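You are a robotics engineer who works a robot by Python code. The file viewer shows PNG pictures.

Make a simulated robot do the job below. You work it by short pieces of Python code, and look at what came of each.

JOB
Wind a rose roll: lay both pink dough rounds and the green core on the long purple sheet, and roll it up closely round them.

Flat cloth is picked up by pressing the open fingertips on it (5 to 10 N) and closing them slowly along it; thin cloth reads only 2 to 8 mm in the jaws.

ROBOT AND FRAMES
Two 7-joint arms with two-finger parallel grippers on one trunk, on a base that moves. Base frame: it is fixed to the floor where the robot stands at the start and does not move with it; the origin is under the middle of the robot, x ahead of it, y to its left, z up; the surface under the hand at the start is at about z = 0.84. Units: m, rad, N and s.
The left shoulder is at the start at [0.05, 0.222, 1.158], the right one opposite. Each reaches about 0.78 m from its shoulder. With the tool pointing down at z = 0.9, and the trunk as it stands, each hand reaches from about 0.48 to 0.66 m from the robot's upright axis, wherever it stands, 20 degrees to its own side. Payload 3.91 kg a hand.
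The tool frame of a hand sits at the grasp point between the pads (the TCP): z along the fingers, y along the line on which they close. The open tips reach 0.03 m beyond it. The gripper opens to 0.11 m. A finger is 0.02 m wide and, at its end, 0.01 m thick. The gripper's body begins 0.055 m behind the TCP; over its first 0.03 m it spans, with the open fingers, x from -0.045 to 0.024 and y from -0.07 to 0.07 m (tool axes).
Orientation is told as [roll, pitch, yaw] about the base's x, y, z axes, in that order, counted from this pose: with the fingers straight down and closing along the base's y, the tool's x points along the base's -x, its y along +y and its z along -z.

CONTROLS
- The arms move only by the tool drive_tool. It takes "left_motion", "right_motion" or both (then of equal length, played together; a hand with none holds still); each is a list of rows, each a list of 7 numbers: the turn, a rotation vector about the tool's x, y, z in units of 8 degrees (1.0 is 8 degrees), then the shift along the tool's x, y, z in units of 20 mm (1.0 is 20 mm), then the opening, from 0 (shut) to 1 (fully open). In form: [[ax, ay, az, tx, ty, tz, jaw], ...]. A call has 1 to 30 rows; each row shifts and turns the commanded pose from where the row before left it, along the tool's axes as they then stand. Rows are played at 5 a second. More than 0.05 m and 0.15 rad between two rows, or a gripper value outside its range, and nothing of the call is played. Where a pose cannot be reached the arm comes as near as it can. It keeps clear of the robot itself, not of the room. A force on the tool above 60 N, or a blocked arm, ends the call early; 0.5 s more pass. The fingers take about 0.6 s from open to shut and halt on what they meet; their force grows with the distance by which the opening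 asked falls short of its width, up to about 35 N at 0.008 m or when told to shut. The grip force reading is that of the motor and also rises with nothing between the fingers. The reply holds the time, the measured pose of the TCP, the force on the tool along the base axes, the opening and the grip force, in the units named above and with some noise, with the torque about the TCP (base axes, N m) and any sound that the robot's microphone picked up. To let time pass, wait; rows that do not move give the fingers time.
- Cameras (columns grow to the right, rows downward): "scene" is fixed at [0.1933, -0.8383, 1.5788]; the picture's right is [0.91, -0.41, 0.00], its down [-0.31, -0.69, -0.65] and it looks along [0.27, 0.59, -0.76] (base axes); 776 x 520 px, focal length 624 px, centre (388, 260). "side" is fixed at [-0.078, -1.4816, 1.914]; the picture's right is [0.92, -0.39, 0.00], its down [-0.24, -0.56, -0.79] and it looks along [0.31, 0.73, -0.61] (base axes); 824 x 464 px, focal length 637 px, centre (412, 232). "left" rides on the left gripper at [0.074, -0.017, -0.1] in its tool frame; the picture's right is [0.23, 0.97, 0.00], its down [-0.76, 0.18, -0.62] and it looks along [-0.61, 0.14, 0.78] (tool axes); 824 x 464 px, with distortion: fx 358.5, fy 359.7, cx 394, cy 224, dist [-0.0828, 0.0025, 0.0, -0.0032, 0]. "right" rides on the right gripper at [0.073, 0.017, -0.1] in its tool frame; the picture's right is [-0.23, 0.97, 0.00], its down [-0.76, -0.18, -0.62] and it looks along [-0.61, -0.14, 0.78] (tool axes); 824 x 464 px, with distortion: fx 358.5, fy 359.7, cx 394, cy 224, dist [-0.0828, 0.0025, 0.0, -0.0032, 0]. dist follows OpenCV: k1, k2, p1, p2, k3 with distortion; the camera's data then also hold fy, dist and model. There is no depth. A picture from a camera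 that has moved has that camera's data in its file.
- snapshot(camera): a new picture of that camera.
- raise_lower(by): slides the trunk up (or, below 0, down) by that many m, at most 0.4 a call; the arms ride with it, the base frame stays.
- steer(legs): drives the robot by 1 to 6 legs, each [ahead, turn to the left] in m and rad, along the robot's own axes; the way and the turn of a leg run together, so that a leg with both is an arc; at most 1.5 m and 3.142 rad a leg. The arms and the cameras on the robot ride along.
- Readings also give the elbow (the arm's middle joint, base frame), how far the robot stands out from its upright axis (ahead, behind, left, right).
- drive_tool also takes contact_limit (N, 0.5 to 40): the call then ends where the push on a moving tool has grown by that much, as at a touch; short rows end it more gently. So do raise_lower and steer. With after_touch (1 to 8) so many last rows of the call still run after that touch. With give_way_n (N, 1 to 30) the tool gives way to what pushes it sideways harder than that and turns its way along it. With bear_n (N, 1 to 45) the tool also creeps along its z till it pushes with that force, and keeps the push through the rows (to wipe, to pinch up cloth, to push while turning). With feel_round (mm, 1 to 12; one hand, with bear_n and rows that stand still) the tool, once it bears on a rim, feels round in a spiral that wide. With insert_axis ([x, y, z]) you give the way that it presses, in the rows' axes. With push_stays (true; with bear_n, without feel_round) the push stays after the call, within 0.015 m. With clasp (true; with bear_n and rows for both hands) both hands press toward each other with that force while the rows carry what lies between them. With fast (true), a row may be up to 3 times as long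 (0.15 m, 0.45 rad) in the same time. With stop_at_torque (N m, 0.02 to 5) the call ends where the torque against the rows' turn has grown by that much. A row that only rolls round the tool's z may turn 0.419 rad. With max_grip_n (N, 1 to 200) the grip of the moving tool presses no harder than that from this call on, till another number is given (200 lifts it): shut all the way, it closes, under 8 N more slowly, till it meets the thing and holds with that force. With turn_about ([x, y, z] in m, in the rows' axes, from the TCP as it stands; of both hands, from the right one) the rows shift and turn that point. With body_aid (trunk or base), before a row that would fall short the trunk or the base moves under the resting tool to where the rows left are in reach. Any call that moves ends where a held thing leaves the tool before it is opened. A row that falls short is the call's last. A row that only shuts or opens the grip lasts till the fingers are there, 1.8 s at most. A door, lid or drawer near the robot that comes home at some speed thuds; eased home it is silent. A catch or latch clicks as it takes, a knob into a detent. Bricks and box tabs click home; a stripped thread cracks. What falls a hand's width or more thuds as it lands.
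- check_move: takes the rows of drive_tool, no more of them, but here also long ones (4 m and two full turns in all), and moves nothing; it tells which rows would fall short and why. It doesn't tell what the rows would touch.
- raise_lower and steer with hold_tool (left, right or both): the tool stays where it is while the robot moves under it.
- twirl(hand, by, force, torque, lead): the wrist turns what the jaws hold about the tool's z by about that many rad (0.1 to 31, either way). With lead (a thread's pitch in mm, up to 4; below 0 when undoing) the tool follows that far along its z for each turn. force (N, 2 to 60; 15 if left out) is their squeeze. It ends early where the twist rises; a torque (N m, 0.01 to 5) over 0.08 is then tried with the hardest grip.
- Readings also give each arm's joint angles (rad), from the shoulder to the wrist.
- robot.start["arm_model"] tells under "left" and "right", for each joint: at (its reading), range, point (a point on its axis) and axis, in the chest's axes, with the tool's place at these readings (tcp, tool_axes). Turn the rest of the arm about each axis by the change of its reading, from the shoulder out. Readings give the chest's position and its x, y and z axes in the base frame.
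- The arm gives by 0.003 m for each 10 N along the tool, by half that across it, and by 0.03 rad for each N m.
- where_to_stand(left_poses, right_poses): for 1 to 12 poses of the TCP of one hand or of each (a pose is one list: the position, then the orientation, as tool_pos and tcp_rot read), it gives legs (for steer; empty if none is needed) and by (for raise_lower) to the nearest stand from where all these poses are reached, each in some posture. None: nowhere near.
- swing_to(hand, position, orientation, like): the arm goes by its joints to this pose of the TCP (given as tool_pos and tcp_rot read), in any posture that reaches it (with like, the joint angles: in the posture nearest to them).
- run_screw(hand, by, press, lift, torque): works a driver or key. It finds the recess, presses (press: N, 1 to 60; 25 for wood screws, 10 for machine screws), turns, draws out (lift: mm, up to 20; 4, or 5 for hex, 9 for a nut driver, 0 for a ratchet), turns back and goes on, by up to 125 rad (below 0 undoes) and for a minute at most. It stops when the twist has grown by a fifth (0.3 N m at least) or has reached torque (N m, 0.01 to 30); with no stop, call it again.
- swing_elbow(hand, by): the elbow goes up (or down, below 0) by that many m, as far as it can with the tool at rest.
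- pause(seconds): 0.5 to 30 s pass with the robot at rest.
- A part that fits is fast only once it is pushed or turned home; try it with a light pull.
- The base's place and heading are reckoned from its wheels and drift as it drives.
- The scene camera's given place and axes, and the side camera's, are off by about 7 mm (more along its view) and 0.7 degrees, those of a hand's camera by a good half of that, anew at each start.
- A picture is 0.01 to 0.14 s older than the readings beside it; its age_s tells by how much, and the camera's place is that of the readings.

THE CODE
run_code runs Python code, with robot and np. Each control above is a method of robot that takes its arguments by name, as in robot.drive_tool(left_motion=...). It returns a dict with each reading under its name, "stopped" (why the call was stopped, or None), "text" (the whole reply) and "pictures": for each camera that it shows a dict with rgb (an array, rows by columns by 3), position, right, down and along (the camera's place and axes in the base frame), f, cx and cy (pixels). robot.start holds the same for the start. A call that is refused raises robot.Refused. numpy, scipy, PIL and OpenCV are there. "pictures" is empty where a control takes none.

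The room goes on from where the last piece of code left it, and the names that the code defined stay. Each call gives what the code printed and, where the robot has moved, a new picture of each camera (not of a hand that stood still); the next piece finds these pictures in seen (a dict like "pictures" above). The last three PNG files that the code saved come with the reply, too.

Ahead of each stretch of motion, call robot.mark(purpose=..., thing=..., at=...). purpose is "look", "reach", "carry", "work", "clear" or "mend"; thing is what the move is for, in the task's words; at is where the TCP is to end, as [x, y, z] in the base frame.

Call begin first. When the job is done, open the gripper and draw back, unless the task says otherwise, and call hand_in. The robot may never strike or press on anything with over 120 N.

Request:
begin()

```text
The code runs in /workdir/runs/start0.
clock: 0.0
left_tool_pos: [0.3969, -0.0766, 1.1142]
left_tcp_rot: [0.001, 0.0, -0.001]
left_ft_force: [-0.3, -0.2, 0.3]
left_wrist_torque: [0.0, 0.0, 0.0]
left_width: 0.1101
left_gripper_force: 0.1
left_joint angles: [1.946, 0.0, -1.539, 1.367, -1.208, 1.674, -1.751]
left_elbow: [0.3278, 0.2032, 1.265]
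right_tool_pos: [0.3127, -0.4162, 1.092]
right_tcp_rot: [-0.001, 0.001, -0.001]
right_ft_force: [0.1, 0.1, 0.1]
right_wrist_torque: [0.02, 0.02, 0.03]
right_width: 0.1102
right_gripper_force: 0.0
right_joint angles: [0.78, 1.566, -0.333, 2.005, -1.377, 1.974, -2.663]
right_elbow: [0.0692, -0.5222, 1.1657]
trunk travel left (down, up): [-0.4, 0.082]
robot x, y, heading: [-0.001, 0.0024, 0.002]
stands out: [0.441, 0.293, 0.293, 0.579]
chest position: [0.0011, 0.0002, 1.1578]
chest axes: [[1.0, 0.0, 0.0], [0.0, 1.0, 0.0], [0.0, 0.0, 1.0]]
at 0 s; pictures: scene, right, left, side
```

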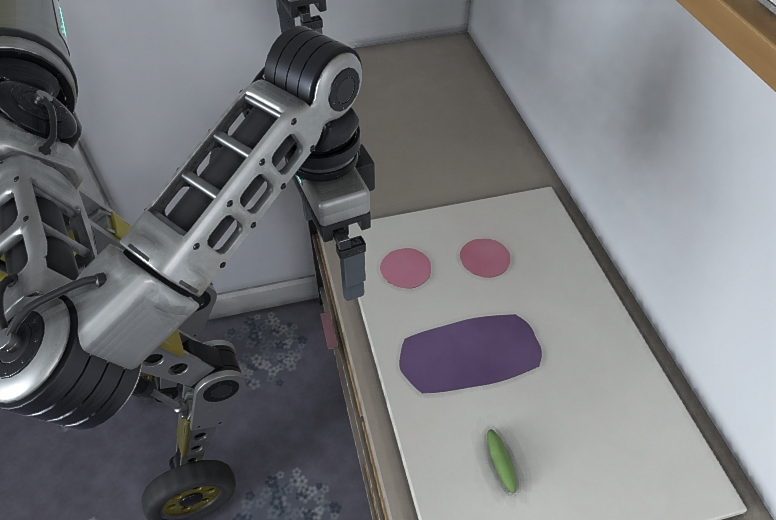

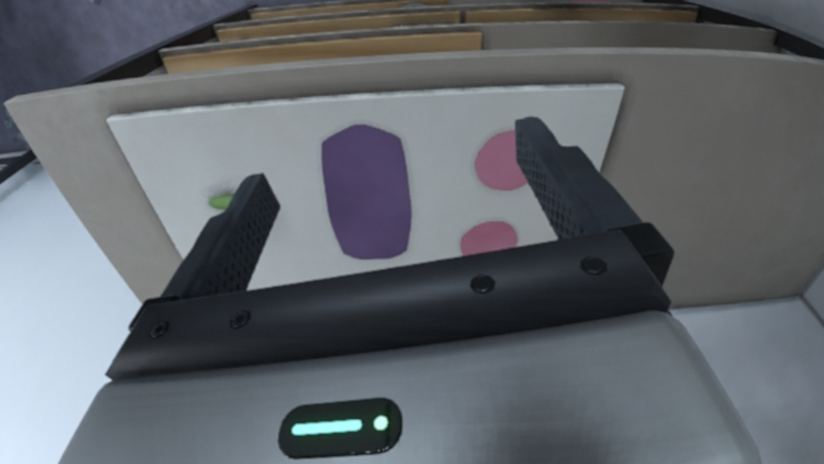

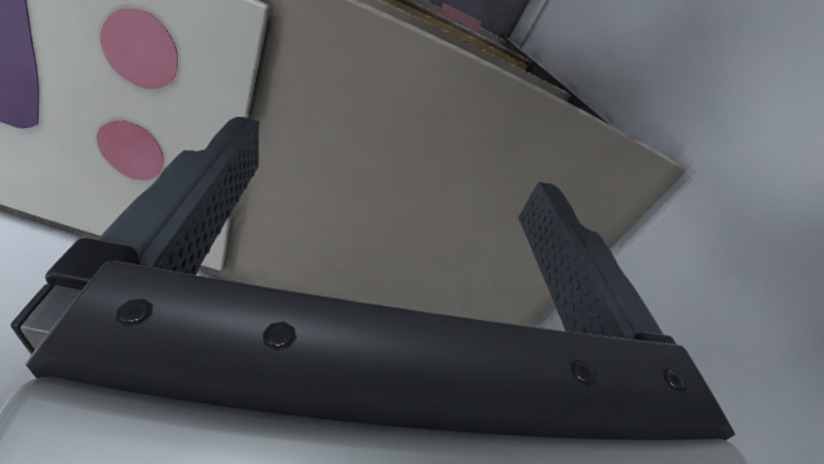

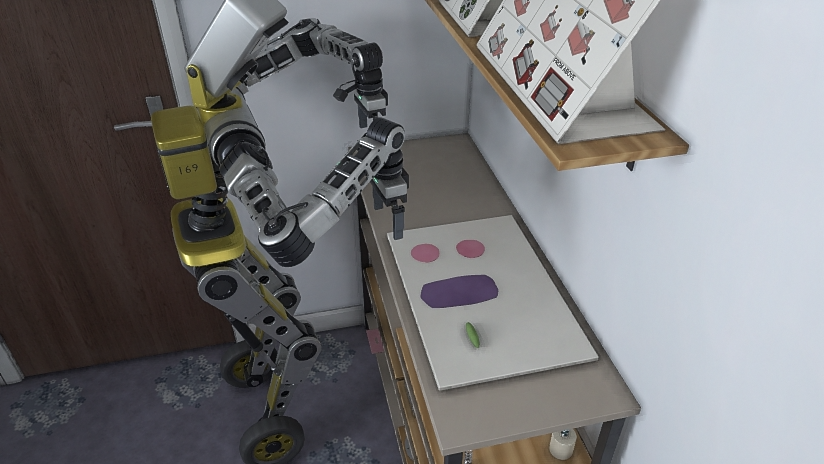

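```python
from PIL import Image
import cv2, os
print(os.getcwd())
P=robot.start['pictures']
for k,v in P.items():
    print(k,{a:(b if a!='rgb' else b.shape) for a,b in v.items()})
    Image.fromarray(v['rgb']).save(f'start_{k}.png')
def crop(img,box,s,name):
    im=Image.fromarray(img).crop(box); im=im.resize((int(im.width*s),int(im.height*s)),Image.LANCZOS); im.save(name)
crop(P['side']['rgb'],(420,0,700,170),5,'c1.png')
crop(P['scene']['rgb'],(350,200,600,520),4,'c2.png')
print({k:v for k,v in robot.start.items() if k not in('pictures','text')})
```

```text
/workdir/runs/start0
scene {'position': array([ 0.1933, -0.8383,  1.5788]), 'right': array([ 0.9119, -0.4104,  0.    ]), 'down': array([-0.3116, -0.6924, -0.6508]), 'along': array([ 0.2671,  0.5935, -0.7592]), 'f': 624.0, 'cx': 388.0, 'cy': 260.0, 'age_s': 0.109, 'rgb': (520, 776, 3)}
right {'position': array([ 0.2395, -0.4   ,  1.1937]), 'right': array([2.278e-01, 9.737e-01, 2.000e-04]), 'down': array([ 0.7615, -0.1783,  0.6231]), 'along': array([ 0.6068, -0.1419, -0.7821]), 'f': 358.5, 'cx': 394.0, 'cy': 224.0, 'fy': 359.7, 'dist': array([-0.0828,  0.0025,  0.    , -0.0032,  0.    ]), 'model': 'radial', 'age_s': 0.09, 'rgb': (464, 824, 3)}
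left {'position': array([ 0.3229, -0.0913,  1.2153]), 'right': array([-0.2275,  0.9738,  0.0013]), 'down': array([0.762 , 0.1773, 0.6228]), 'along': array([ 0.6062,  0.1427, -0.7824]), 'f': 358.5, 'cx': 394.0, 'cy': 224.0, 'fy': 359.7, 'dist': array([-0.0828,  0.0025,  0.    , -0.0032,  0.    ]), 'model': 'radial', 'age_s': 0.118, 'rgb': (464, 824, 3)}
side {'position': array([-0.078 , -1.4816,  1.914 ]), 'right': array([ 0.9219, -0.3874,  0.    ]), 'down': array([-0.2366, -0.5629, -0.7919]), 'along': array([ 0.3068,  0.7301, -0.6106]), 'f': 637.4, 'cx': 412.0, 'cy': 232.0, 'age_s': 0.089, 'rgb': (464, 824, 3)}
{'stopped': None, 'clock': 0.0, 'left_tool_pos': [0.3969, -0.0766, 1.1142], 'left_tcp_rot': [0.001, 0.0, -0.001], 'left_ft_force': [-0.3, -0.2, 0.3], 'left_wrist_torque': [0.0, 0.0, 0.0], 'left_width': 0.1101, 'left_gripper_force': 0.1, 'left_joint angles': [1.946, 0.0, -1.539, 1.367, -1.208, 1.674, -1.751], 'left_elbow': [0.3278, 0.2032, 1.265], 'right_tool_pos': [0.3127, -0.4162, 1.092], 'right_tcp_rot': [-0.001, 0.001, -0.001], 'right_ft_force': [0.1, 0.1, 0.1], 'right_wrist_torque': [0.02, 0.02, 0.03], 'right_width': 0.1102, 'right_gripper_force': 0.0, 'right_joint angles': [0.78, 1.566, -0.333, 2.005, -1.377, 1.974, -2.663], 'right_elbow': [0.0692, -0.5222, 1.1657], 'trunk travel left (down, up)': [-0.4, 0.082], 'robot x, y, heading': [-0.001, 0.0024, 0.002], 'stands out': [0.441, 0.293, 0.293, 0.579], 'chest position': [0.0011, 0.0002, 1.1578], 'chest axes': [[1.0, 0.0, 0.0], [0.0, 1.0, 0.0], [0.0, 0.0, 1.0]], 'arm_model': {'left': {'at': [1.94587, 0.0007, -1.53955, 1.36589, -1.20759, 1.67447, -1.75091], 'range': [[-1.15192, 2.96706], [-0.40143, 2.56563], [-2.56563, 2.56563], [0.03491, 2.51327], [-2.86234, 2.86234], [-2.00713, 2.00713], [-3.00197, 3.00197]],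 'point': [[0.05, 0.1578, 0.0], [0.05, 0.2222, 0.0], [0.1331, 0.2223, 0.0327], [0.3267, 0.2025, 0.1096], [0.3614, 0.1164, 0.1262], [0.3965, -0.0752, 0.1464], [0.3964, -0.0752, 0.0914]], 'axis': [[0.0, -1.0, 0.0], [-0.3663, 0.0, 0.9305], [-0.9305, -0.0008, -0.3663], [0.3662, -0.0312, -0.93], [-0.1789, 0.9784, -0.1032], [0.9837, 0.1798, -0.0007], [0.0007, -0.0001, 1.0]], 'slides': [False, False, False, False, False, False, False], 'tcp': [0.3963, -0.0752, -0.0436], 'tool_axes': [[-1.0, -0.0006, 0.0007], [-0.0006, 1.0, 0.0001], [-0.0007, 0.0001, -1.0]]}, 'right': {'at': [0.77981, 1.56486, -0.33423, 2.00556, -1.37637, 1.97432, -2.66355], 'range': [[-1.15192, 2.96706], [-0.40143, 2.56563], [-2.56563, 2.56563], [0.03491, 2.51327], [-2.86234, 2.86234], [-2.00713, 2.00713], [-3.00197, 3.00197]], 'point': [[0.05, -0.1578, 0.0], [0.05, -0.2222, 0.0], [0.0504, -0.3115, -0.0004], [0.0693, -0.5198, 0.0074], [0.1522, -0.4989, 0.0471], [0.3122, -0.4161, 0.124], [0.3122, -0.4161, 0.069]], 'axis': [[0.0, -1.0, 0.0], [-0.7111, 0.0, -0.7031], [0.0041, -1.0, -0.0042], [-0.431, -0.0055, 0.9023], [0.8167, 0.4229, 0.3927], [-0.4598, 0.888, 0.0], [0.0001, 0.0, -1.0]], 'slides': [False, False, False, False, False, False, False], 'tcp': [0.3122, -0.4161, -0.066], 'tool_axes': [[-1.0, 0.0002, -0.0001], [0.0002, 1.0, 0.0], [0.0001, 0.0, -1.0]]}}}
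at 0 s; pictures: start_side.png, c1.png, c2.png
```

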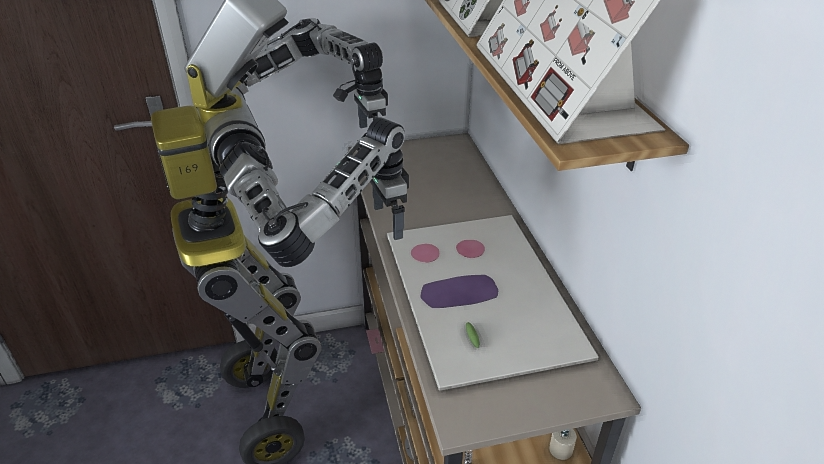

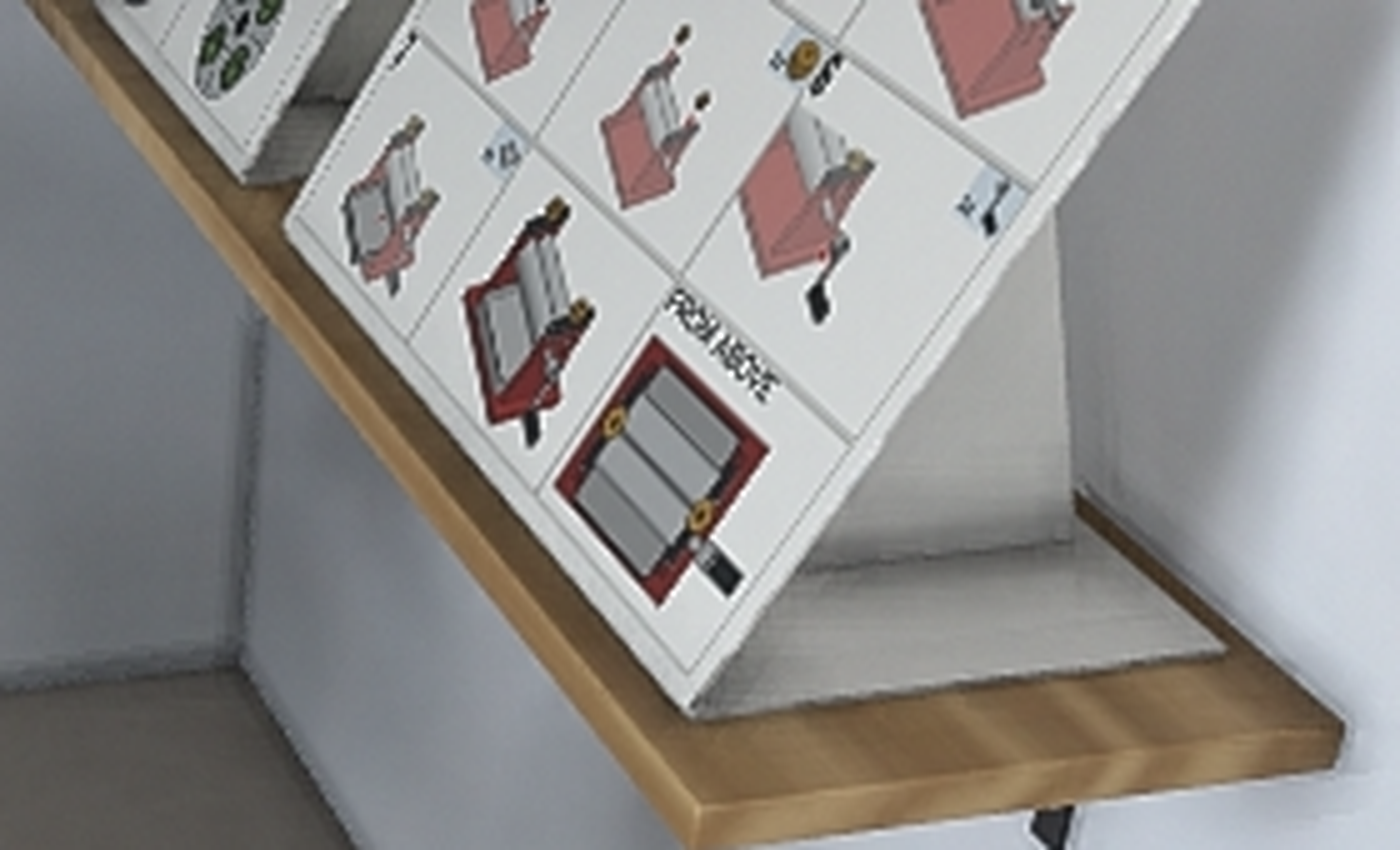

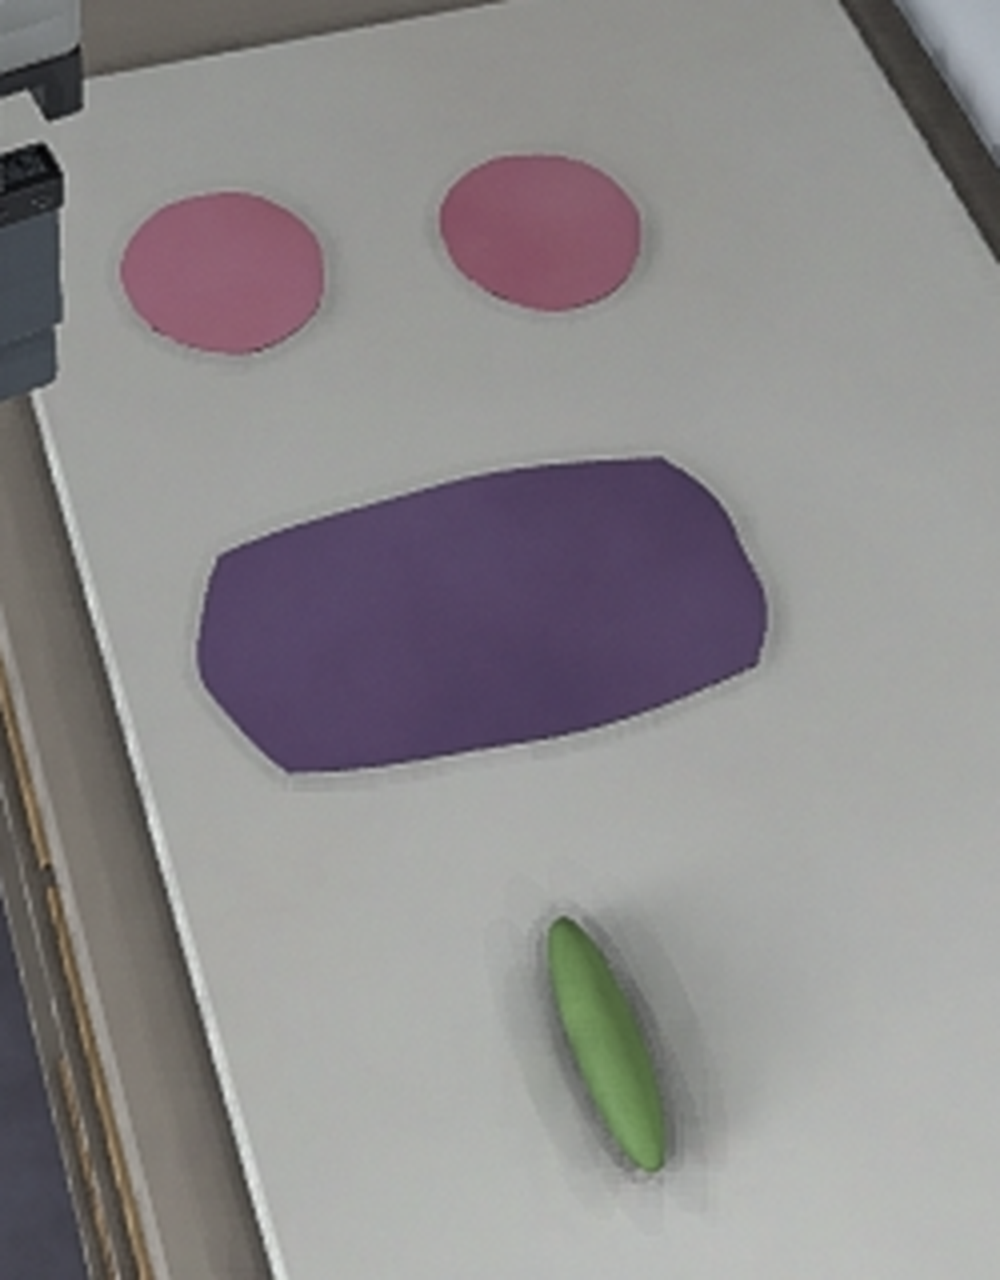

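```python
from scipy.spatial.transform import Rotation as Rot
def ray(c,u,v):
    if 'dist' in c:
        K=np.array([[c['f'],0,c['cx']],[0,c['fy'],c['cy']],[0,0,1]])
        p=cv2.undistortPointsIter(np.array([[[u,v]]],float),K,np.array(c['dist'],float),None,None,(3,100,1e-9))[0,0]
    else: p=[(u-c['cx'])/c['f'],(v-c['cy'])/c['f']]
    d=np.array(c['right'])*p[0]+np.array(c['down'])*p[1]+np.array(c['along'])
    return np.array(c['position']),d/np.linalg.norm(d)
def onz(c,u,v,z):
    o,d=ray(c,u,v); return o+d*(z-o[2])/d[2]
def proj(c,X):
    X=np.asarray(X,float); q=X-np.array(c['position'])
    z=q@np.array(c['along']); x=q@np.array(c['right'])/z; y=q@np.array(c['down'])/z
    if 'dist' in c:
        k1,k2,p1,p2,k3=c['dist']; r2=x*x+y*y; s=1+k1*r2+k2*r2**2+k3*r2**3
        x,y=x*s+2*p1*x*y+p2*(r2+2*x*x), y*s+p1*(r2+2*y*y)+2*p2*x*y
        return np.stack([c['f']*x+c['cx'],c['fy']*y+c['cy']],-1)
    return np.stack([c['f']*x+c['cx'],c['f']*y+c['cy']],-1)
def tri(obs):
    A=np.zeros((3,3));b=np.zeros(3);R=[]
    for c,u,v in obs:
        o,d=ray(c,u,v);M=np.eye(3)-np.outer(d,d);A+=M;b+=M@o;R.append((o,M))
    X=np.linalg.solve(A,b);return X,[round(np.linalg.norm(M@(X-o)),4) for o,M in R]
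def masks(img):
    h=cv2.cvtColor(img,cv2.COLOR_RGB2HSV).astype(int);H,S,V=h[...,0],h[...,1],h[...,2]
    return dict(pink=((H>155)|(H<3))&(S>55)&(V>60),purple=(H>122)&(H<=152)&(S>60)&(V>35),green=(H>35)&(H<70)&(S>70))
def blobs(m,mn=60):
    n,l,st,ce=cv2.connectedComponentsWithStats(m.astype(np.uint8))
    return [(l==i,st[i],ce[i]) for i in range(1,n) if st[i][4]>mn]
for k,v in P.items():
    for n,m in masks(v['rgb']).items():
        print(k,n,[(list(s),c.round(1)) for _,s,c in blobs(m,100)])
def ortho(c,z,x0,x1,y0,y1,res=0.0005,grid=0.02):
    xs=np.arange(x1,x0,-res); ys=np.arange(y1,y0,-res)
    X,Y=np.meshgrid(xs,ys,indexing='ij')
    uv=proj(c,np.stack([X,Y,np.full_like(X,z)],-1)).astype(np.float32)
    im=cv2.remap(c['rgb'],uv[...,0],uv[...,1],cv2.INTER_CUBIC)
    if grid:
        ov=im.copy()
        for x in np.arange(np.ceil(x0/grid)*grid,x1,grid):
            r=int(round((x1-x)/res)); cv2.line(ov,(0,r),(im.shape[1],r),(255,255,0),1); cv2.putText(im,f'{x:.2f}',(2,r-2),0,0.4,(255,0,0),1);cv2.putText(ov,f'{x:.2f}',(2,r-2),0,0.4,(255,0,0),1)
        for y in np.arange(np.ceil(y0/grid)*grid,y1,grid):
            r=int(round((y1-y)/res)); cv2.line(ov,(r,0),(r,im.shape[0]),(255,255,0),1); cv2.putText(im,f'{y:.2f}',(r-15,12),0,0.35,(255,0,0),1);cv2.putText(ov,f'{y:.2f}',(r-15,12),0,0.35,(255,0,0),1)
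        im=cv2.addWeighted(im,0.75,ov,0.25,0)
    return im
```

```text
scene pink [([np.int32(460), np.int32(239), np.int32(50), np.int32(39), np.int32(1506)], array([484.8, 257.4])), ([np.int32(380), np.int32(248), np.int32(51), np.int32(40), np.int32(1565)], array([405.6, 267.7])), ([np.int32(322), np.int32(313), np.int32(15), np.int32(35), np.int32(294)], array([328.6, 329.9]))]
scene purple [([np.int32(400), np.int32(315), np.int32(141), np.int32(78), np.int32(8066)], array([469.5, 353.4]))]
scene green [([np.int32(488), np.int32(430), np.int32(28), np.int32(62), np.int32(838)], array([501.5, 460.7]))]
right pink [([np.int32(476), np.int32(131), np.int32(51), np.int32(59), np.int32(2011)], array([499.8, 163.2])), ([np.int32(461), np.int32(222), np.int32(56), np.int32(34), np.int32(1394)], array([488.3, 238.3]))]
right purple [([np.int32(323), np.int32(125), np.int32(88), np.int32(134), np.int32(9735)], array([367.1, 191.7]))]
right green [([np.int32(210), np.int32(196), np.int32(21), np.int32(12), np.int32(169)], array([220.5, 201.5]))]
left pink [([np.int32(440), np.int32(4), np.int32(40), np.int32(27), np.int32(408)], array([459.4,  17.1])), ([np.int32(101), np.int32(9), np.int32(76), np.int32(80), np.int32(4559)], array([139.2,  48. ])), ([np.int32(97), np.int32(121), np.int32(66), np.int32(59), np.int32(2800)], array([129.9, 149.3]))]
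left purple [([np.int32(0), np.int32(0), np.int32(38), np.int32(127), np.int32(4245)], array([16.8, 66.3]))]
left green []
side pink [([np.int32(515), np.int32(0), np.int32(10), np.int32(15), np.int32(105)], array([519.2,   6.8])), ([np.int32(605), np.int32(0), np.int32(24), np.int32(22), np.int32(380)], array([616.8,   9.5])), ([np.int32(541), np.int32(20), np.int32(13), np.int32(21), np.int32(148)], array([546.5,  30.9])), ([np.int32(569), np.int32(27), np.int32(18), np.int32(27), np.int32(290)], array([576.5,  41.9])), ([np.int32(517), np.int32(66), np.int32(19), np.int32(19), np.int32(146)], array([525.7,  75.9])), ([np.int32(543), np.int32(68), np.int32(30), np.int32(35), np.int32(139)], array([559.7,  83. ])), ([np.int32(456), np.int32(240), np.int32(28), np.int32(18), np.int32(394)], array([470. , 248.3])), ([np.int32(411), np.int32(244), np.int32(28), np.int32(18), np.int32(401)], array([424.9, 252.5])), ([np.int32(368), np.int32(330), np.int32(15), np.int32(23), np.int32(230)], array([374.7, 340.6]))]
side purple [([np.int32(421), np.int32(275), np.int32(77), np.int32(33), np.int32(1856)], array([459., 291.]))]
side green [([np.int32(466), np.int32(323), np.int32(13), np.int32(24), np.int32(160)], array([472.4, 334.3]))]
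at 0 s; pictures: none, as the robot has not moved
```

```python
S,D,L,Rr=P['scene'],P['side'],P['left'],P['right']
print('p1',tri([(S,405.6,267.7),(D,424.9,252.5),(L,139.2,48)]))
print('p2',tri([(S,484.8,257.4),(D,470,248.3),(L,129.9,149.3)]))
print('board corner',tri([(S,551,187),(D,511.5,216),(L,223,269)]))
print('board corner',tri([(D,388,234),(L,268,4),(Rr,624,85)]))
print('purple c',tri([(S,515,314.5),(D,483,275),(L,38,124)]))
print('purple c',tri([(S,404.5,339),(D,423.5,285),(Rr,401,139)]))
print('purple c',tri([(S,422,393),(D,433,307.5),(Rr,322,143)]))
print('green',tri([(S,501.5,460.7),(D,472.4,334.3)]))
ims=[ortho(c,0.85,0.25,0.65,-0.7,-0.1,0.0008,0.05) for c in (S,D,L,Rr)]
Image.fromarray(np.vstack([np.hstack(ims[:2]),np.hstack(ims[2:])])).save('o.png')
```

```text
p1 (array([ 0.45173841, -0.31034397,  0.86216439]), [np.float64(0.0114), np.float64(0.0051), np.float64(0.0074)])
p2 (array([ 0.56848098, -0.34129361,  0.86190024]), [np.float64(0.0121), np.float64(0.0048), np.float64(0.0075)])
board corner (array([ 0.74945427, -0.24869402,  0.85525492]), [np.float64(0.0143), np.float64(0.0073), np.float64(0.007)])
board corner (array([ 0.38981532, -0.19573421,  0.84769717]), [np.float64(0.0048), np.float64(0.0046), np.float64(0.0052)])
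purple c (array([ 0.55430737, -0.44761223,  0.86077694]), [np.float64(0.012), np.float64(0.007), np.float64(0.005)])
purple c (array([ 0.39817092, -0.42564581,  0.8632167 ]), [np.float64(0.0106), np.float64(0.0048), np.float64(0.006)])
purple c (array([ 0.38572119, -0.5056077 ,  0.86134161]), [np.float64(0.0086), np.float64(0.0028), np.float64(0.0064)])
green (array([ 0.4376399 , -0.61628074,  0.85518599]), [np.float64(0.0042), np.float64(0.0042)])
at 0 s; pictures: o.png
```

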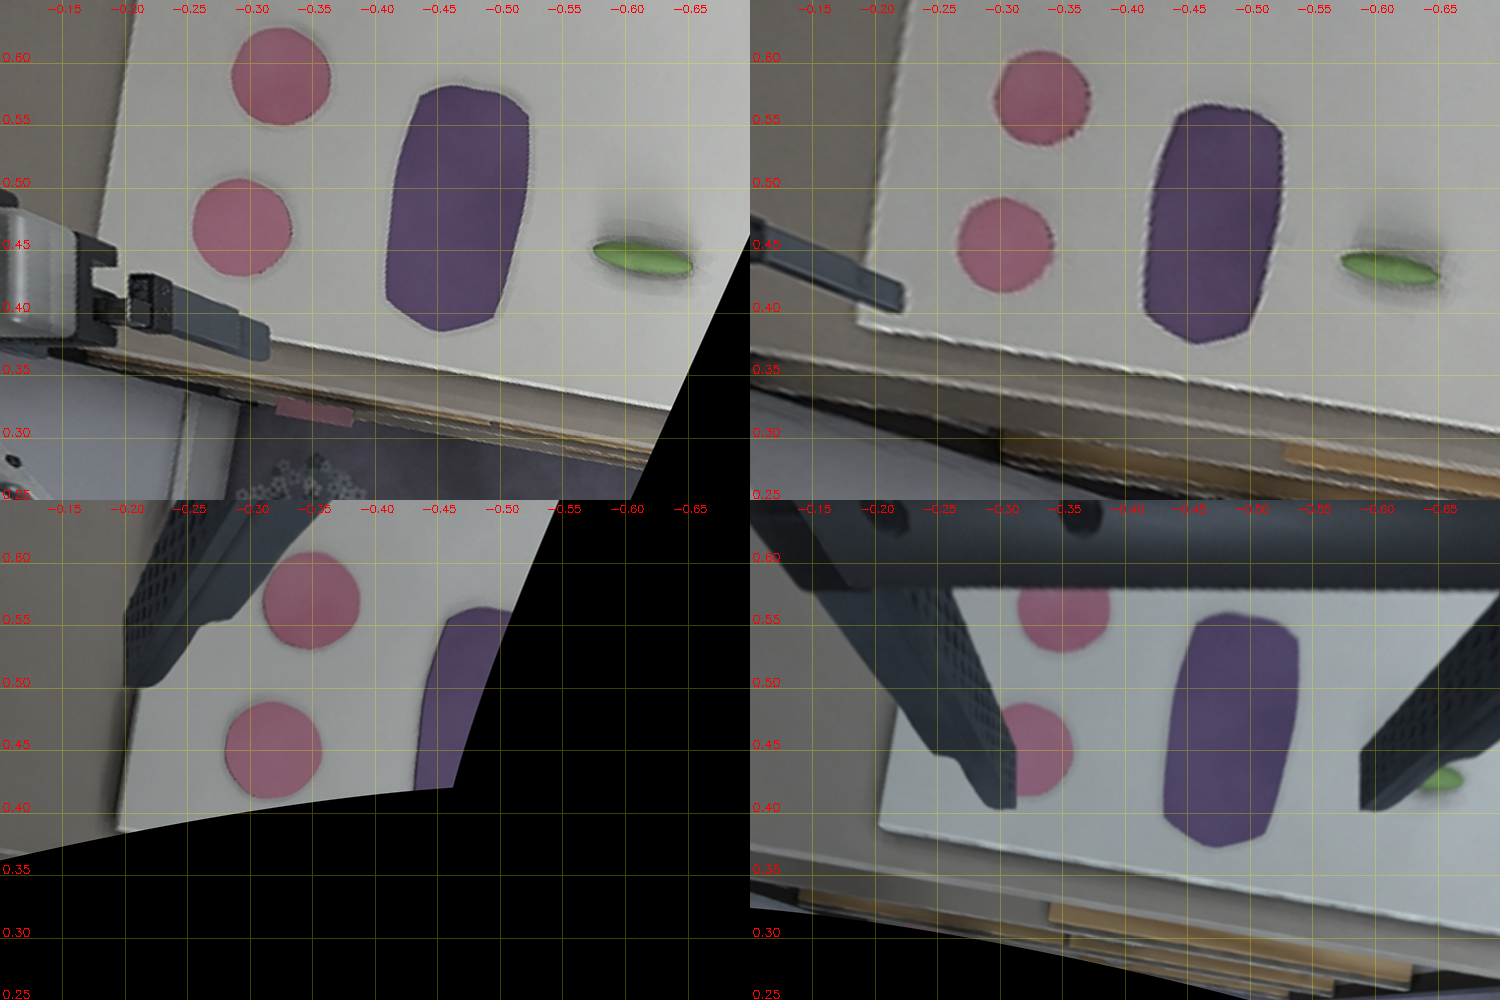

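```python
def contour_xy(c,m,z):
    cs,_=cv2.findContours(m.astype(np.uint8),cv2.RETR_EXTERNAL,cv2.CHAIN_APPROX_NONE)
    cc=max(cs,key=len)[:,0,:]
    return np.array([onz(c,u,v,z)[:2] for u,v in cc])
def shape(c,m,z):
    xy=contour_xy(c,m,z); M=cv2.moments((xy*1000).astype(np.float32))
    ce=np.array([M['m10'],M['m01']])/M['m00']/1000
    a=0.5*np.arctan2(2*M['mu11'],M['mu20']-M['mu02']); u=np.array([np.cos(a),np.sin(a)]); w=np.array([-u[1],u[0]])
    return dict(c=ce.round(4),ang=round(np.degrees(a),1),l=np.array([((xy-ce)@u).min(),((xy-ce)@u).max()]).round(4),w=np.array([((xy-ce)@w).min(),((xy-ce)@w).max()]).round(4))
for k,c in P.items():
    for n,m in masks(c['rgb']).items():
        for b,s,ce in blobs(m,150):
            z=0.86 if n=='green' else 0.852
            X=onz(c,*ce,z)
            if 0.38<X[0]<0.7 and -0.7<X[1]<-0.25: print(k,n,shape(c,b,z))
# shelf front edge: the plane of the scene's line with the side camera's corner ray
o1,d1=ray(S,677,0);o2,d2=ray(S,776,88);n=np.cross(d1,d2)
for uv in [(560,171),(430,6)]:
    o,d=ray(D,*uv);t=((o1-o)@n)/(d@n);print('shelf',o+t*d)
print('wall',onz(Rr,803,298,0.84),onz(Rr,672,309,0.84),onz(D,641,410,0.84),onz(D,468,133,0.84))
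print('table front',onz(Rr,5,102,0.84),onz(Rr,400,55,0.84),onz(Rr,800,55,0.84))
R0=np.diag([-1.,1,-1])
def Rof(rpy): return Rot.from_euler('xyz',rpy).as_matrix()@R0
def rpyof(R): return Rot.from_matrix(R@R0.T).as_euler('xyz')
yaw=np.radians(-98.5)
U=np.array([np.cos(np.radians(-8.5)),np.sin(np.radians(-8.5)),0]);W=np.array([-U[1],U[0],0])
def tilt(th,yaw=yaw): return Rot.from_rotvec(W*np.radians(th)).as_matrix()@Rof([0,0,yaw])
def pose(tip,R): return list(np.array(tip)-0.03*R[:,2])+list(rpyof(R))
tests={'p1':pose([0.45,-0.318,0.85],tilt(0)),'p2':pose([0.569,-0.349,0.85],tilt(0)),'core':pose([0.428,-0.632,0.85],tilt(0))}
for nm,p in (('near',[0.38,-0.47,0.86]),('far',[0.56,-0.498,0.86])):
    for th in (-45,0,45): tests[f'{nm}{th}']=pose(p,tilt(th))
for k,v in tests.items(): print(k,robot.where_to_stand(right_poses=[v])['text'])
print(robot.where_to_stand(right_poses=list(tests.values()))['text'])
crop(L['rgb'],(0,0,280,200),5,'c1.png')
```

```text
scene pink {'c': array([ 0.5876, -0.3255]), 'ang': np.float64(60.3), 'l': array([-0.0399,  0.0382]), 'w': array([-0.0373,  0.0382])}
scene pink {'c': array([ 0.4674, -0.2943]), 'ang': np.float64(71.9), 'l': array([-0.0392,  0.0389]), 'w': array([-0.0372,  0.039 ])}
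scene purple {'c': array([ 0.4838, -0.4664]), 'ang': np.float64(-9.5), 'l': array([-0.099 ,  0.0947]), 'w': array([-0.0515,  0.0514])}
scene green {'c': array([ 0.4405, -0.6173]), 'ang': np.float64(79.6), 'l': array([-0.0387,  0.0389]), 'w': array([-0.01  ,  0.0096])}
right pink {'c': array([ 0.4509, -0.3308]), 'ang': np.float64(11.1), 'l': array([-0.0356,  0.0361]), 'w': array([-0.0258,  0.023 ])}
right pink {'c': array([ 0.5553, -0.3509]), 'ang': np.float64(-88.9), 'l': array([-0.0352,  0.0356]), 'w': array([-0.0272,  0.0231])}
right purple {'c': array([ 0.4655, -0.4837]), 'ang': np.float64(-9.8), 'l': array([-0.094,  0.09 ]), 'w': array([-0.0482,  0.0481])}
right green {'c': array([ 0.4209, -0.6476]), 'ang': np.float64(-81.7), 'l': array([-0.0155,  0.0128]), 'w': array([-0.0065,  0.0083])}
left pink {'c': array([ 0.4492, -0.3165]), 'ang': np.float64(-45.0), 'l': array([-0.0378,  0.0373]), 'w': array([-0.0371,  0.0382])}
left pink {'c': array([ 0.568 , -0.3472]), 'ang': np.float64(-62.0), 'l': array([-0.0382,  0.0376]), 'w': array([-0.0369,  0.0381])}
left purple {'c': array([ 0.4948, -0.4624]), 'ang': np.float64(-17.1), 'l': array([-0.0833,  0.073 ]), 'w': array([-0.0235,  0.024 ])}
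side pink {'c': array([ 0.5699, -0.3355]), 'ang': np.float64(-86.3), 'l': array([-0.0371,  0.0373]), 'w': array([-0.0365,  0.0374])}
side pink {'c': array([ 0.4529, -0.3056]), 'ang': np.float64(-39.7), 'l': array([-0.0365,  0.0356]), 'w': array([-0.0364,  0.037 ])}
side purple {'c': array([ 0.4712, -0.4721]), 'ang': np.float64(-9.5), 'l': array([-0.0962,  0.0915]), 'w': array([-0.0485,  0.0491])}
side green {'c': array([ 0.4309, -0.6194]), 'ang': np.float64(79.7), 'l': array([-0.0363,  0.0357]), 'w': array([-0.0087,  0.0088])}
shelf [ 0.43283857 -0.82929051  1.41132708]
shelf [ 0.53443597 -0.13137335  1.42928295]
wall [0.85936997 0.24119829 0.84      ] [ 0.80022085 -0.04609149  0.84      ] [ 0.6605235  -0.92155094  0.84      ] [0.85710417 0.2441297  0.84      ]
table front [ 0.25047774 -0.83959987  0.84      ] [ 0.32007427 -0.41282009  0.84      ] [0.39021676 0.01023101 0.84      ]
p1 legs: []
by: 0.0
p2 legs: [[0.075, 0.0]]
by: 0.0
core legs: [[0.0, -0.785], [0.1061, 0.0], [0.0, 0.785]]
by: 0.0
near-45 legs: []
by: 0.0
near0 legs: []
by: 0.0
near45 legs: [[0.0, -0.785], [0.1061, 0.0], [0.0, 0.785]]
by: -0.1
far-45 legs: []
by: 0.0
far0 legs: [[0.0, -0.785], [0.1061, 0.0], [0.0, 1.047]]
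by: 0.0
far45 legs: [[0.0, -1.571], [0.375, 0.0], [0.0, 2.618]]
by: -0.1
legs: None
by: None
at 0 s; pictures: scene, side, c1.png
```

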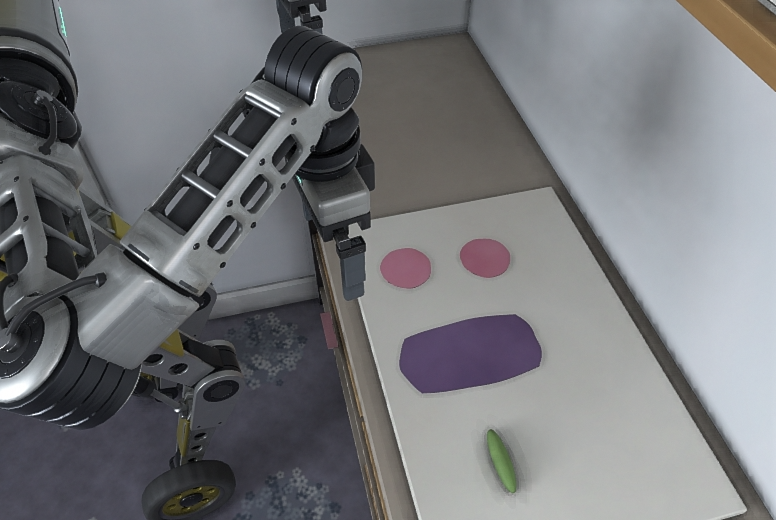

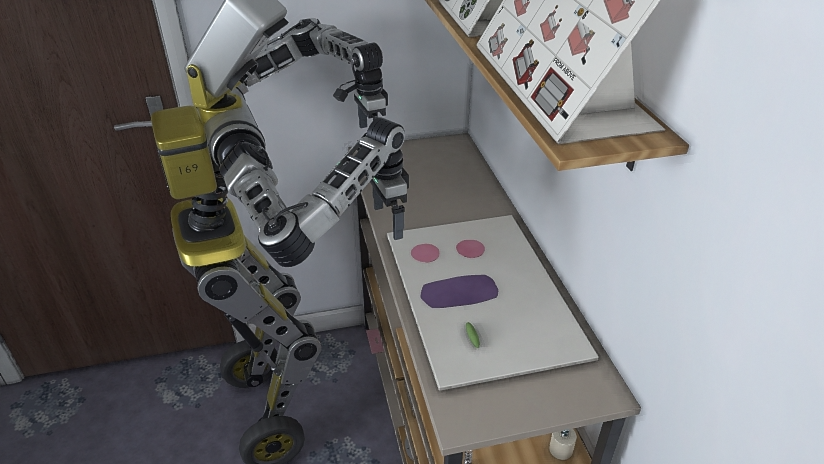

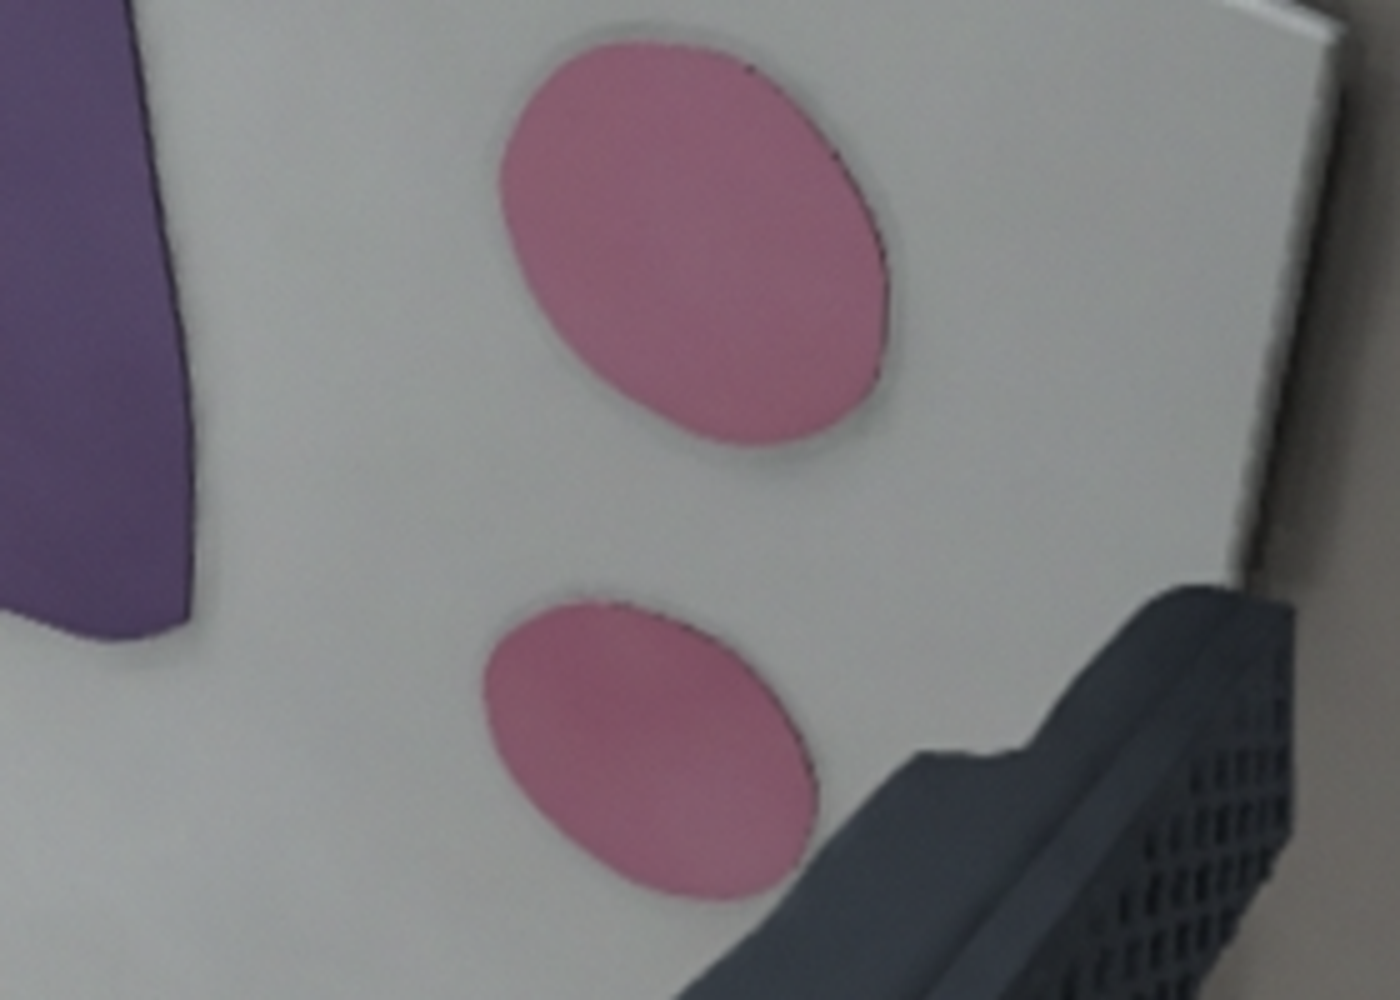

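```python
from scipy.optimize import least_squares
AM=robot.start['arm_model']['right']
at=np.array(AM['at']);pts=np.array(AM['point']);axs=np.array(AM['axis']);axs/=np.linalg.norm(axs,axis=1)[:,None];rng=np.array(AM['range'])
def rod(a,t):
    K=np.array([[0,-a[2],a[1]],[a[2],0,-a[0]],[-a[1],a[0],0]]);return np.eye(3)+np.sin(t)*K+(1-np.cos(t))*K@K
def fk(q,full=False):
    R=np.eye(3);t=np.zeros(3);J=[]
    for i in range(7):
        J.append((R@pts[i]+t,R@axs[i]))
        Ri=rod(axs[i],q[i]-at[i]); t=R@(pts[i]-Ri@pts[i])+t; R=R@Ri
    p=R@np.array(AM['tcp'])+t; Rt=R@np.array(AM['tool_axes']).T
    return (p,Rt,J) if full else (p,Rt)
def ik(p,R,q0,mg=0.08):
    q=q0.copy()
    for it in range(60):
        pp,RR,J=fk(q,True)
        e=np.r_[p-pp,0.3*Rot.from_matrix(R@RR.T).as_rotvec()]
        if np.linalg.norm(e)<3e-4: break
        A=np.array([np.r_[np.cross(a,pp-o),0.3*a] for o,a in J]).T
        w=np.ones(7)
        for _ in range(3):
            Aw=A*w; dq=w*(Aw.T@np.linalg.solve(Aw@Aw.T+1e-4*np.eye(6),e))
            bad=((q+dq>rng[:,1]-mg)&(dq>0)&(q>rng[:,1]-mg-1e-3))|((q+dq<rng[:,0]+mg)&(dq<0)&(q<rng[:,0]+mg+1e-3))
            if not (bad&(w>0)).any(): break
            w[bad]=0
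        dq*=min(1,0.3/np.abs(dq).max()); q=np.clip(q+dq,rng[:,0]+mg,rng[:,1]-mg); q[3]=max(q[3],0.45)
    return q,np.linalg.norm(e)
A0=np.radians(-9.7);U=np.array([np.cos(A0),np.sin(A0),0]);W=np.array([-U[1],U[0],0]);Z=np.array([0,0,1.])
def uw(u,w,z): return u*U+w*W+z*Z
def touw(p): p=np.array(p);return np.array([p@U,p@W,p[2]])
def tl(th,yd=-90): return rod(W,np.radians(th))@Rof([0,0,A0+np.radians(yd)])
T={'p1':(uw(.496,-.237,.85),0,-90),'p2':(uw(.618,-.247,.85),0,-90),'core':(uw(.525,-.55,.85),0,-90)}
for u,ths in ((.44,(-50,-30,0,30,45)),(.53,(-50,0,35)),(.62,(-50,0,20,30))):
    for th in ths: T[f'{u}/{th}']=(uw(u,-.40,.865),th,-90)
res=[]
for hd in (0,15,30,45):
  for w in (-.1,-.2,-.3,-.4):
    for dz in (0,0.05):
      bu=0.055;Rb=rod(Z,A0+np.radians(hd));cb=uw(bu,w,1.158+dz);fail=[]
      qm,_=ik(Rb.T@(uw(.5,-.4,.92)-cb),Rb.T@tl(0),at+np.array([0,0,0,0,0,0,1.7]))
      for k,(tip,th,yd) in T.items():
        R=tl(th,yd);q,e=ik(Rb.T@(tip-0.03*R[:,2]-cb),Rb.T@R,qm)
        if e>2e-3: fail.append(k)
      print(hd,w,dz,fail)
```

```text
0 -0.1 0 ['0.44/-50', '0.53/-50', '0.62/20', '0.62/30']
0 -0.1 0.05 ['0.53/-50', '0.62/-50', '0.62/20', '0.62/30']
0 -0.2 0 ['0.44/-50', '0.53/-50', '0.62/20', '0.62/30']
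0 -0.2 0.05 ['0.44/-50', '0.53/-50', '0.62/-50', '0.62/20', '0.62/30']
0 -0.3 0 ['p2', '0.62/20', '0.62/30']
0 -0.3 0.05 ['p2', '0.44/-50', '0.53/-50', '0.53/35', '0.62/20', '0.62/30']
0 -0.4 0 ['p1', 'p2', '0.53/35', '0.62/20', '0.62/30']
0 -0.4 0.05 ['p1', 'p2', '0.53/35', '0.62/20', '0.62/30']
15 -0.1 0 ['0.44/-50', '0.44/-30', '0.53/-50', '0.62/30']
15 -0.1 0.05 ['0.44/-50', '0.53/-50', '0.62/30']
15 -0.2 0 ['0.44/-50', '0.44/-30', '0.53/-50', '0.62/-50']
15 -0.2 0.05 ['0.44/-50', '0.44/-30', '0.53/-50', '0.62/-50', '0.62/30']
15 -0.3 0 ['0.44/-50', '0.44/-30', '0.53/-50', '0.62/30']
15 -0.3 0.05 ['0.44/-50', '0.53/-50', '0.62/-50', '0.62/30']
15 -0.4 0 ['p2', '0.62/30']
15 -0.4 0.05 ['p2', '0.62/20', '0.62/30']
30 -0.1 0 ['0.44/-50', '0.44/-30', '0.53/-50']
30 -0.1 0.05 ['0.44/-50', '0.44/-30', '0.53/-50', '0.62/-50']
30 -0.2 0 ['0.44/-50', '0.44/-30', '0.53/-50', '0.62/-50']
30 -0.2 0.05 ['0.44/-50', '0.44/-30', '0.53/-50', '0.62/-50']
30 -0.3 0 ['0.44/-50', '0.44/-30', '0.53/-50', '0.62/-50']
30 -0.3 0.05 ['0.44/-50', '0.44/-30', '0.53/-50', '0.62/-50']
30 -0.4 0 ['0.44/-50', '0.44/-30']
30 -0.4 0.05 []
45 -0.1 0 ['0.44/-50', '0.44/-30', '0.53/-50', '0.62/-50']
45 -0.1 0.05 ['0.44/-50', '0.44/-30', '0.53/-50', '0.62/-50']
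45 -0.2 0 ['0.44/-50', '0.44/-30', '0.44/0', '0.53/-50', '0.62/-50']
45 -0.2 0.05 ['0.44/-50', '0.44/-30', '0.53/-50', '0.62/-50']
45 -0.3 0 ['0.44/-50', '0.44/-30', '0.44/0', '0.53/-50', '0.62/-50']
45 -0.3 0.05 ['0.44/-50', '0.44/-30', '0.44/0', '0.53/-50', '0.62/-50']
45 -0.4 0 ['0.44/-50', '0.44/-30', '0.53/-50']
45 -0.4 0.05 ['0.44/-50', '0.44/-30', '0.53/-50', '0.62/-50']
at 0 s; pictures: none, as the robot has not moved
```

```python
np.set_printoptions(precision=3,suppress=True,linewidth=160)
def sweep(bu,w,hd,dz,yd=-90,us=(.46,.53,.61),verbose=False):
    Rb=rod(Z,A0+np.radians(hd));cb=uw(bu,w,1.158+dz);out=[]
    qm=at.copy()
    for f in np.linspace(0,1,12):
        p=(1-f)*(Rb@np.array(AM['tcp'])+cb)+f*uw(.53,-.4,.895)
        qm,_=ik(Rb.T@(p-cb),Rb.T@tl(0,(1-f)*hd+f*yd),qm)
    for u in us:
        q0,e0=ik(Rb.T@(uw(u,-.4,.895)-cb),Rb.T@tl(0,yd),qm);lim=[]
        for sg in (-1,1):
            q=q0.copy();ok=0
            for th in range(5,65,5):
                R=tl(sg*th,yd);q,e=ik(Rb.T@(uw(u,-.4,.865)-0.03*R[:,2]-cb),Rb.T@R,q)
                if e>2e-3:break
                ok=sg*th
            lim.append(ok)
            if verbose:print(u,ok,q)
        out.append(tuple(lim))
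    return out
print(rng.T)
sweep(.055,-.15,15,0,verbose=True)
for hd in (0,10,20,30):
  for w in (-.1,-.2,-.3):
    for dz in (-0.06,0,0.06): print(hd,w,dz,sweep(.055,w,hd,dz))
```

```text
[[-1.152 -0.401 -2.566  0.035 -2.862 -2.007 -3.002]
 [ 2.967  2.566  2.566  2.513  2.862  2.007  3.002]]
0.46 -20 [ 0.089  1.678 -0.588  2.433 -2.346  1.033 -0.21 ]
0.46 60 [ 1.528  0.78  -2.241  1.065 -0.806  1.927 -1.188]
0.53 -40 [-0.447  0.921  0.16   2.361 -2.782  1.19  -0.724]
0.53 50 [ 1.549  0.565 -2.486  0.706 -0.638  1.927 -1.412]
0.61 -45 [-0.136  1.191 -0.203  2.11  -2.782  0.989 -0.475]
0.61 30 [ 1.426  0.473 -1.97   0.45  -1.125  1.927 -1.518]
0 -0.1 -0.06 [(-35, 50), (-55, 35), (-55, 15)]
0 -0.1 0 [(-45, 50), (-45, 35), (-50, 15)]
0 -0.1 0.06 [(-35, 50), (-40, 30), (-45, 10)]
0 -0.2 -0.06 [(-30, 50), (-50, 40), (-55, 15)]
0 -0.2 0 [(-40, 55), (-45, 35), (-45, 15)]
0 -0.2 0.06 [(-35, 50), (-40, 35), (-45, 15)]
0 -0.3 -0.06 [(-50, 50), (-60, 35), (-60, 15)]
0 -0.3 0 [(-50, 50), (-50, 35), (-55, 10)]
0 -0.3 0.06 [(-45, 50), (-45, 30), (-50, 10)]
10 -0.1 -0.06 [(-25, 55), (-50, 45), (-60, 25)]
10 -0.1 0 [(-35, 55), (-60, 45), (-50, 25)]
10 -0.1 0.06 [(-30, 60), (-40, 40), (-45, 20)]
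10 -0.2 -0.06 [(-20, 60), (-45, 45), (-50, 30)]
10 -0.2 0 [(-25, 60), (-40, 45), (-45, 25)]
10 -0.2 0.06 [(-30, 60), (-35, 45), (-40, 20)]
10 -0.3 -0.06 [(-25, 60), (-55, 45), (-60, 25)]
10 -0.3 0 [(-45, 60), (-50, 45), (-50, 25)]
10 -0.3 0.06 [(-40, 60), (-40, 40), (-45, 20)]
20 -0.1 -0.06 [(-15, 55), (-40, 45), (-55, 35)]
20 -0.1 0 [(-20, 60), (-45, 50), (-45, 35)]
20 -0.1 0.06 [(-30, 60), (-35, 50), (-60, 30)]
20 -0.2 -0.06 [(-10, 60), (-30, 50), (-50, 35)]
20 -0.2 0 [(-15, 60), (-40, 55), (-45, 35)]
20 -0.2 0.06 [(-25, 60), (-30, 55), (-40, 30)]
20 -0.3 -0.06 [(-15, 60), (-35, 55), (-55, 35)]
20 -0.3 0 [(-20, 60), (-45, 55), (-50, 35)]
20 -0.3 0.06 [(-35, 60), (-40, 50), (-40, 30)]
30 -0.1 -0.06 [(-10, 60), (-35, 45), (-60, 40)]
30 -0.1 0 [(-15, 60), (-45, 55), (-55, 40)]
30 -0.1 0.06 [(-35, 60), (-40, 55), (-40, 35)]
30 -0.2 -0.06 [(0, 60), (-20, 55), (-50, 40)]
30 -0.2 0 [(-5, 60), (-25, 60), (-40, 45)]
30 -0.2 0.06 [(-15, 60), (-30, 60), (-35, 40)]
30 -0.3 -0.06 [(-5, 60), (-25, 60), (-50, 45)]
30 -0.3 0 [(-5, 60), (-30, 60), (-45, 45)]
30 -0.3 0.06 [(-15, 60), (-35, 60), (-40, 40)]
at 0 s; pictures: none, as the robot has not moved
```

```python
for w in (0.01,-0.06,-0.12,-0.18):
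  for hd in (9.7,15):
    for dz in (-0.03,0): print(hd,w,dz,sweep(.052,w,hd,dz,us=(.46,.50,.55,.59,.625)))
crop(D['rgb'],(200,220,480,464),4,'c1.png')
```

```text
9.7 0.01 -0.03 [(-60, 50), (-60, 45), (-55, 35), (-55, 20), (-60, 10)]
9.7 0.01 0 [(-60, 50), (-55, 45), (-50, 30), (-50, 20), (-60, 10)]
15 0.01 -0.03 [(-60, 50), (-60, 45), (-60, 35), (-60, 25), (-55, 15)]
15 0.01 0 [(-60, 55), (-60, 50), (-55, 35), (-55, 25), (-50, 15)]
9.7 -0.06 -0.03 [(-40, 55), (-50, 45), (-50, 40), (-60, 25), (-60, 20)]
9.7 -0.06 0 [(-45, 55), (-45, 50), (-45, 35), (-60, 25), (-60, 15)]
15 -0.06 -0.03 [(-35, 55), (-55, 50), (-50, 40), (-50, 30), (-50, 20)]
15 -0.06 0 [(-50, 55), (-45, 50), (-45, 45), (-45, 30), (-60, 20)]
9.7 -0.12 -0.03 [(-25, 55), (-45, 50), (-50, 40), (-50, 30), (-50, 20)]
9.7 -0.12 0 [(-30, 55), (-45, 50), (-45, 40), (-45, 30), (-50, 20)]
15 -0.12 -0.03 [(-20, 60), (-35, 50), (-45, 45), (-50, 35), (-50, 25)]
15 -0.12 0 [(-25, 60), (-40, 55), (-40, 45), (-45, 35), (-50, 25)]
9.7 -0.18 -0.03 [(-20, 60), (-40, 50), (-45, 40), (-45, 30), (-50, 20)]
9.7 -0.18 0 [(-25, 60), (-40, 50), (-40, 40), (-45, 30), (-45, 20)]
15 -0.18 -0.03 [(-15, 60), (-30, 55), (-45, 45), (-45, 35), (-50, 25)]
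15 -0.18 0 [(-20, 60), (-35, 55), (-40, 45), (-45, 35), (-45, 25)]
at 0 s; pictures: c1.png
```

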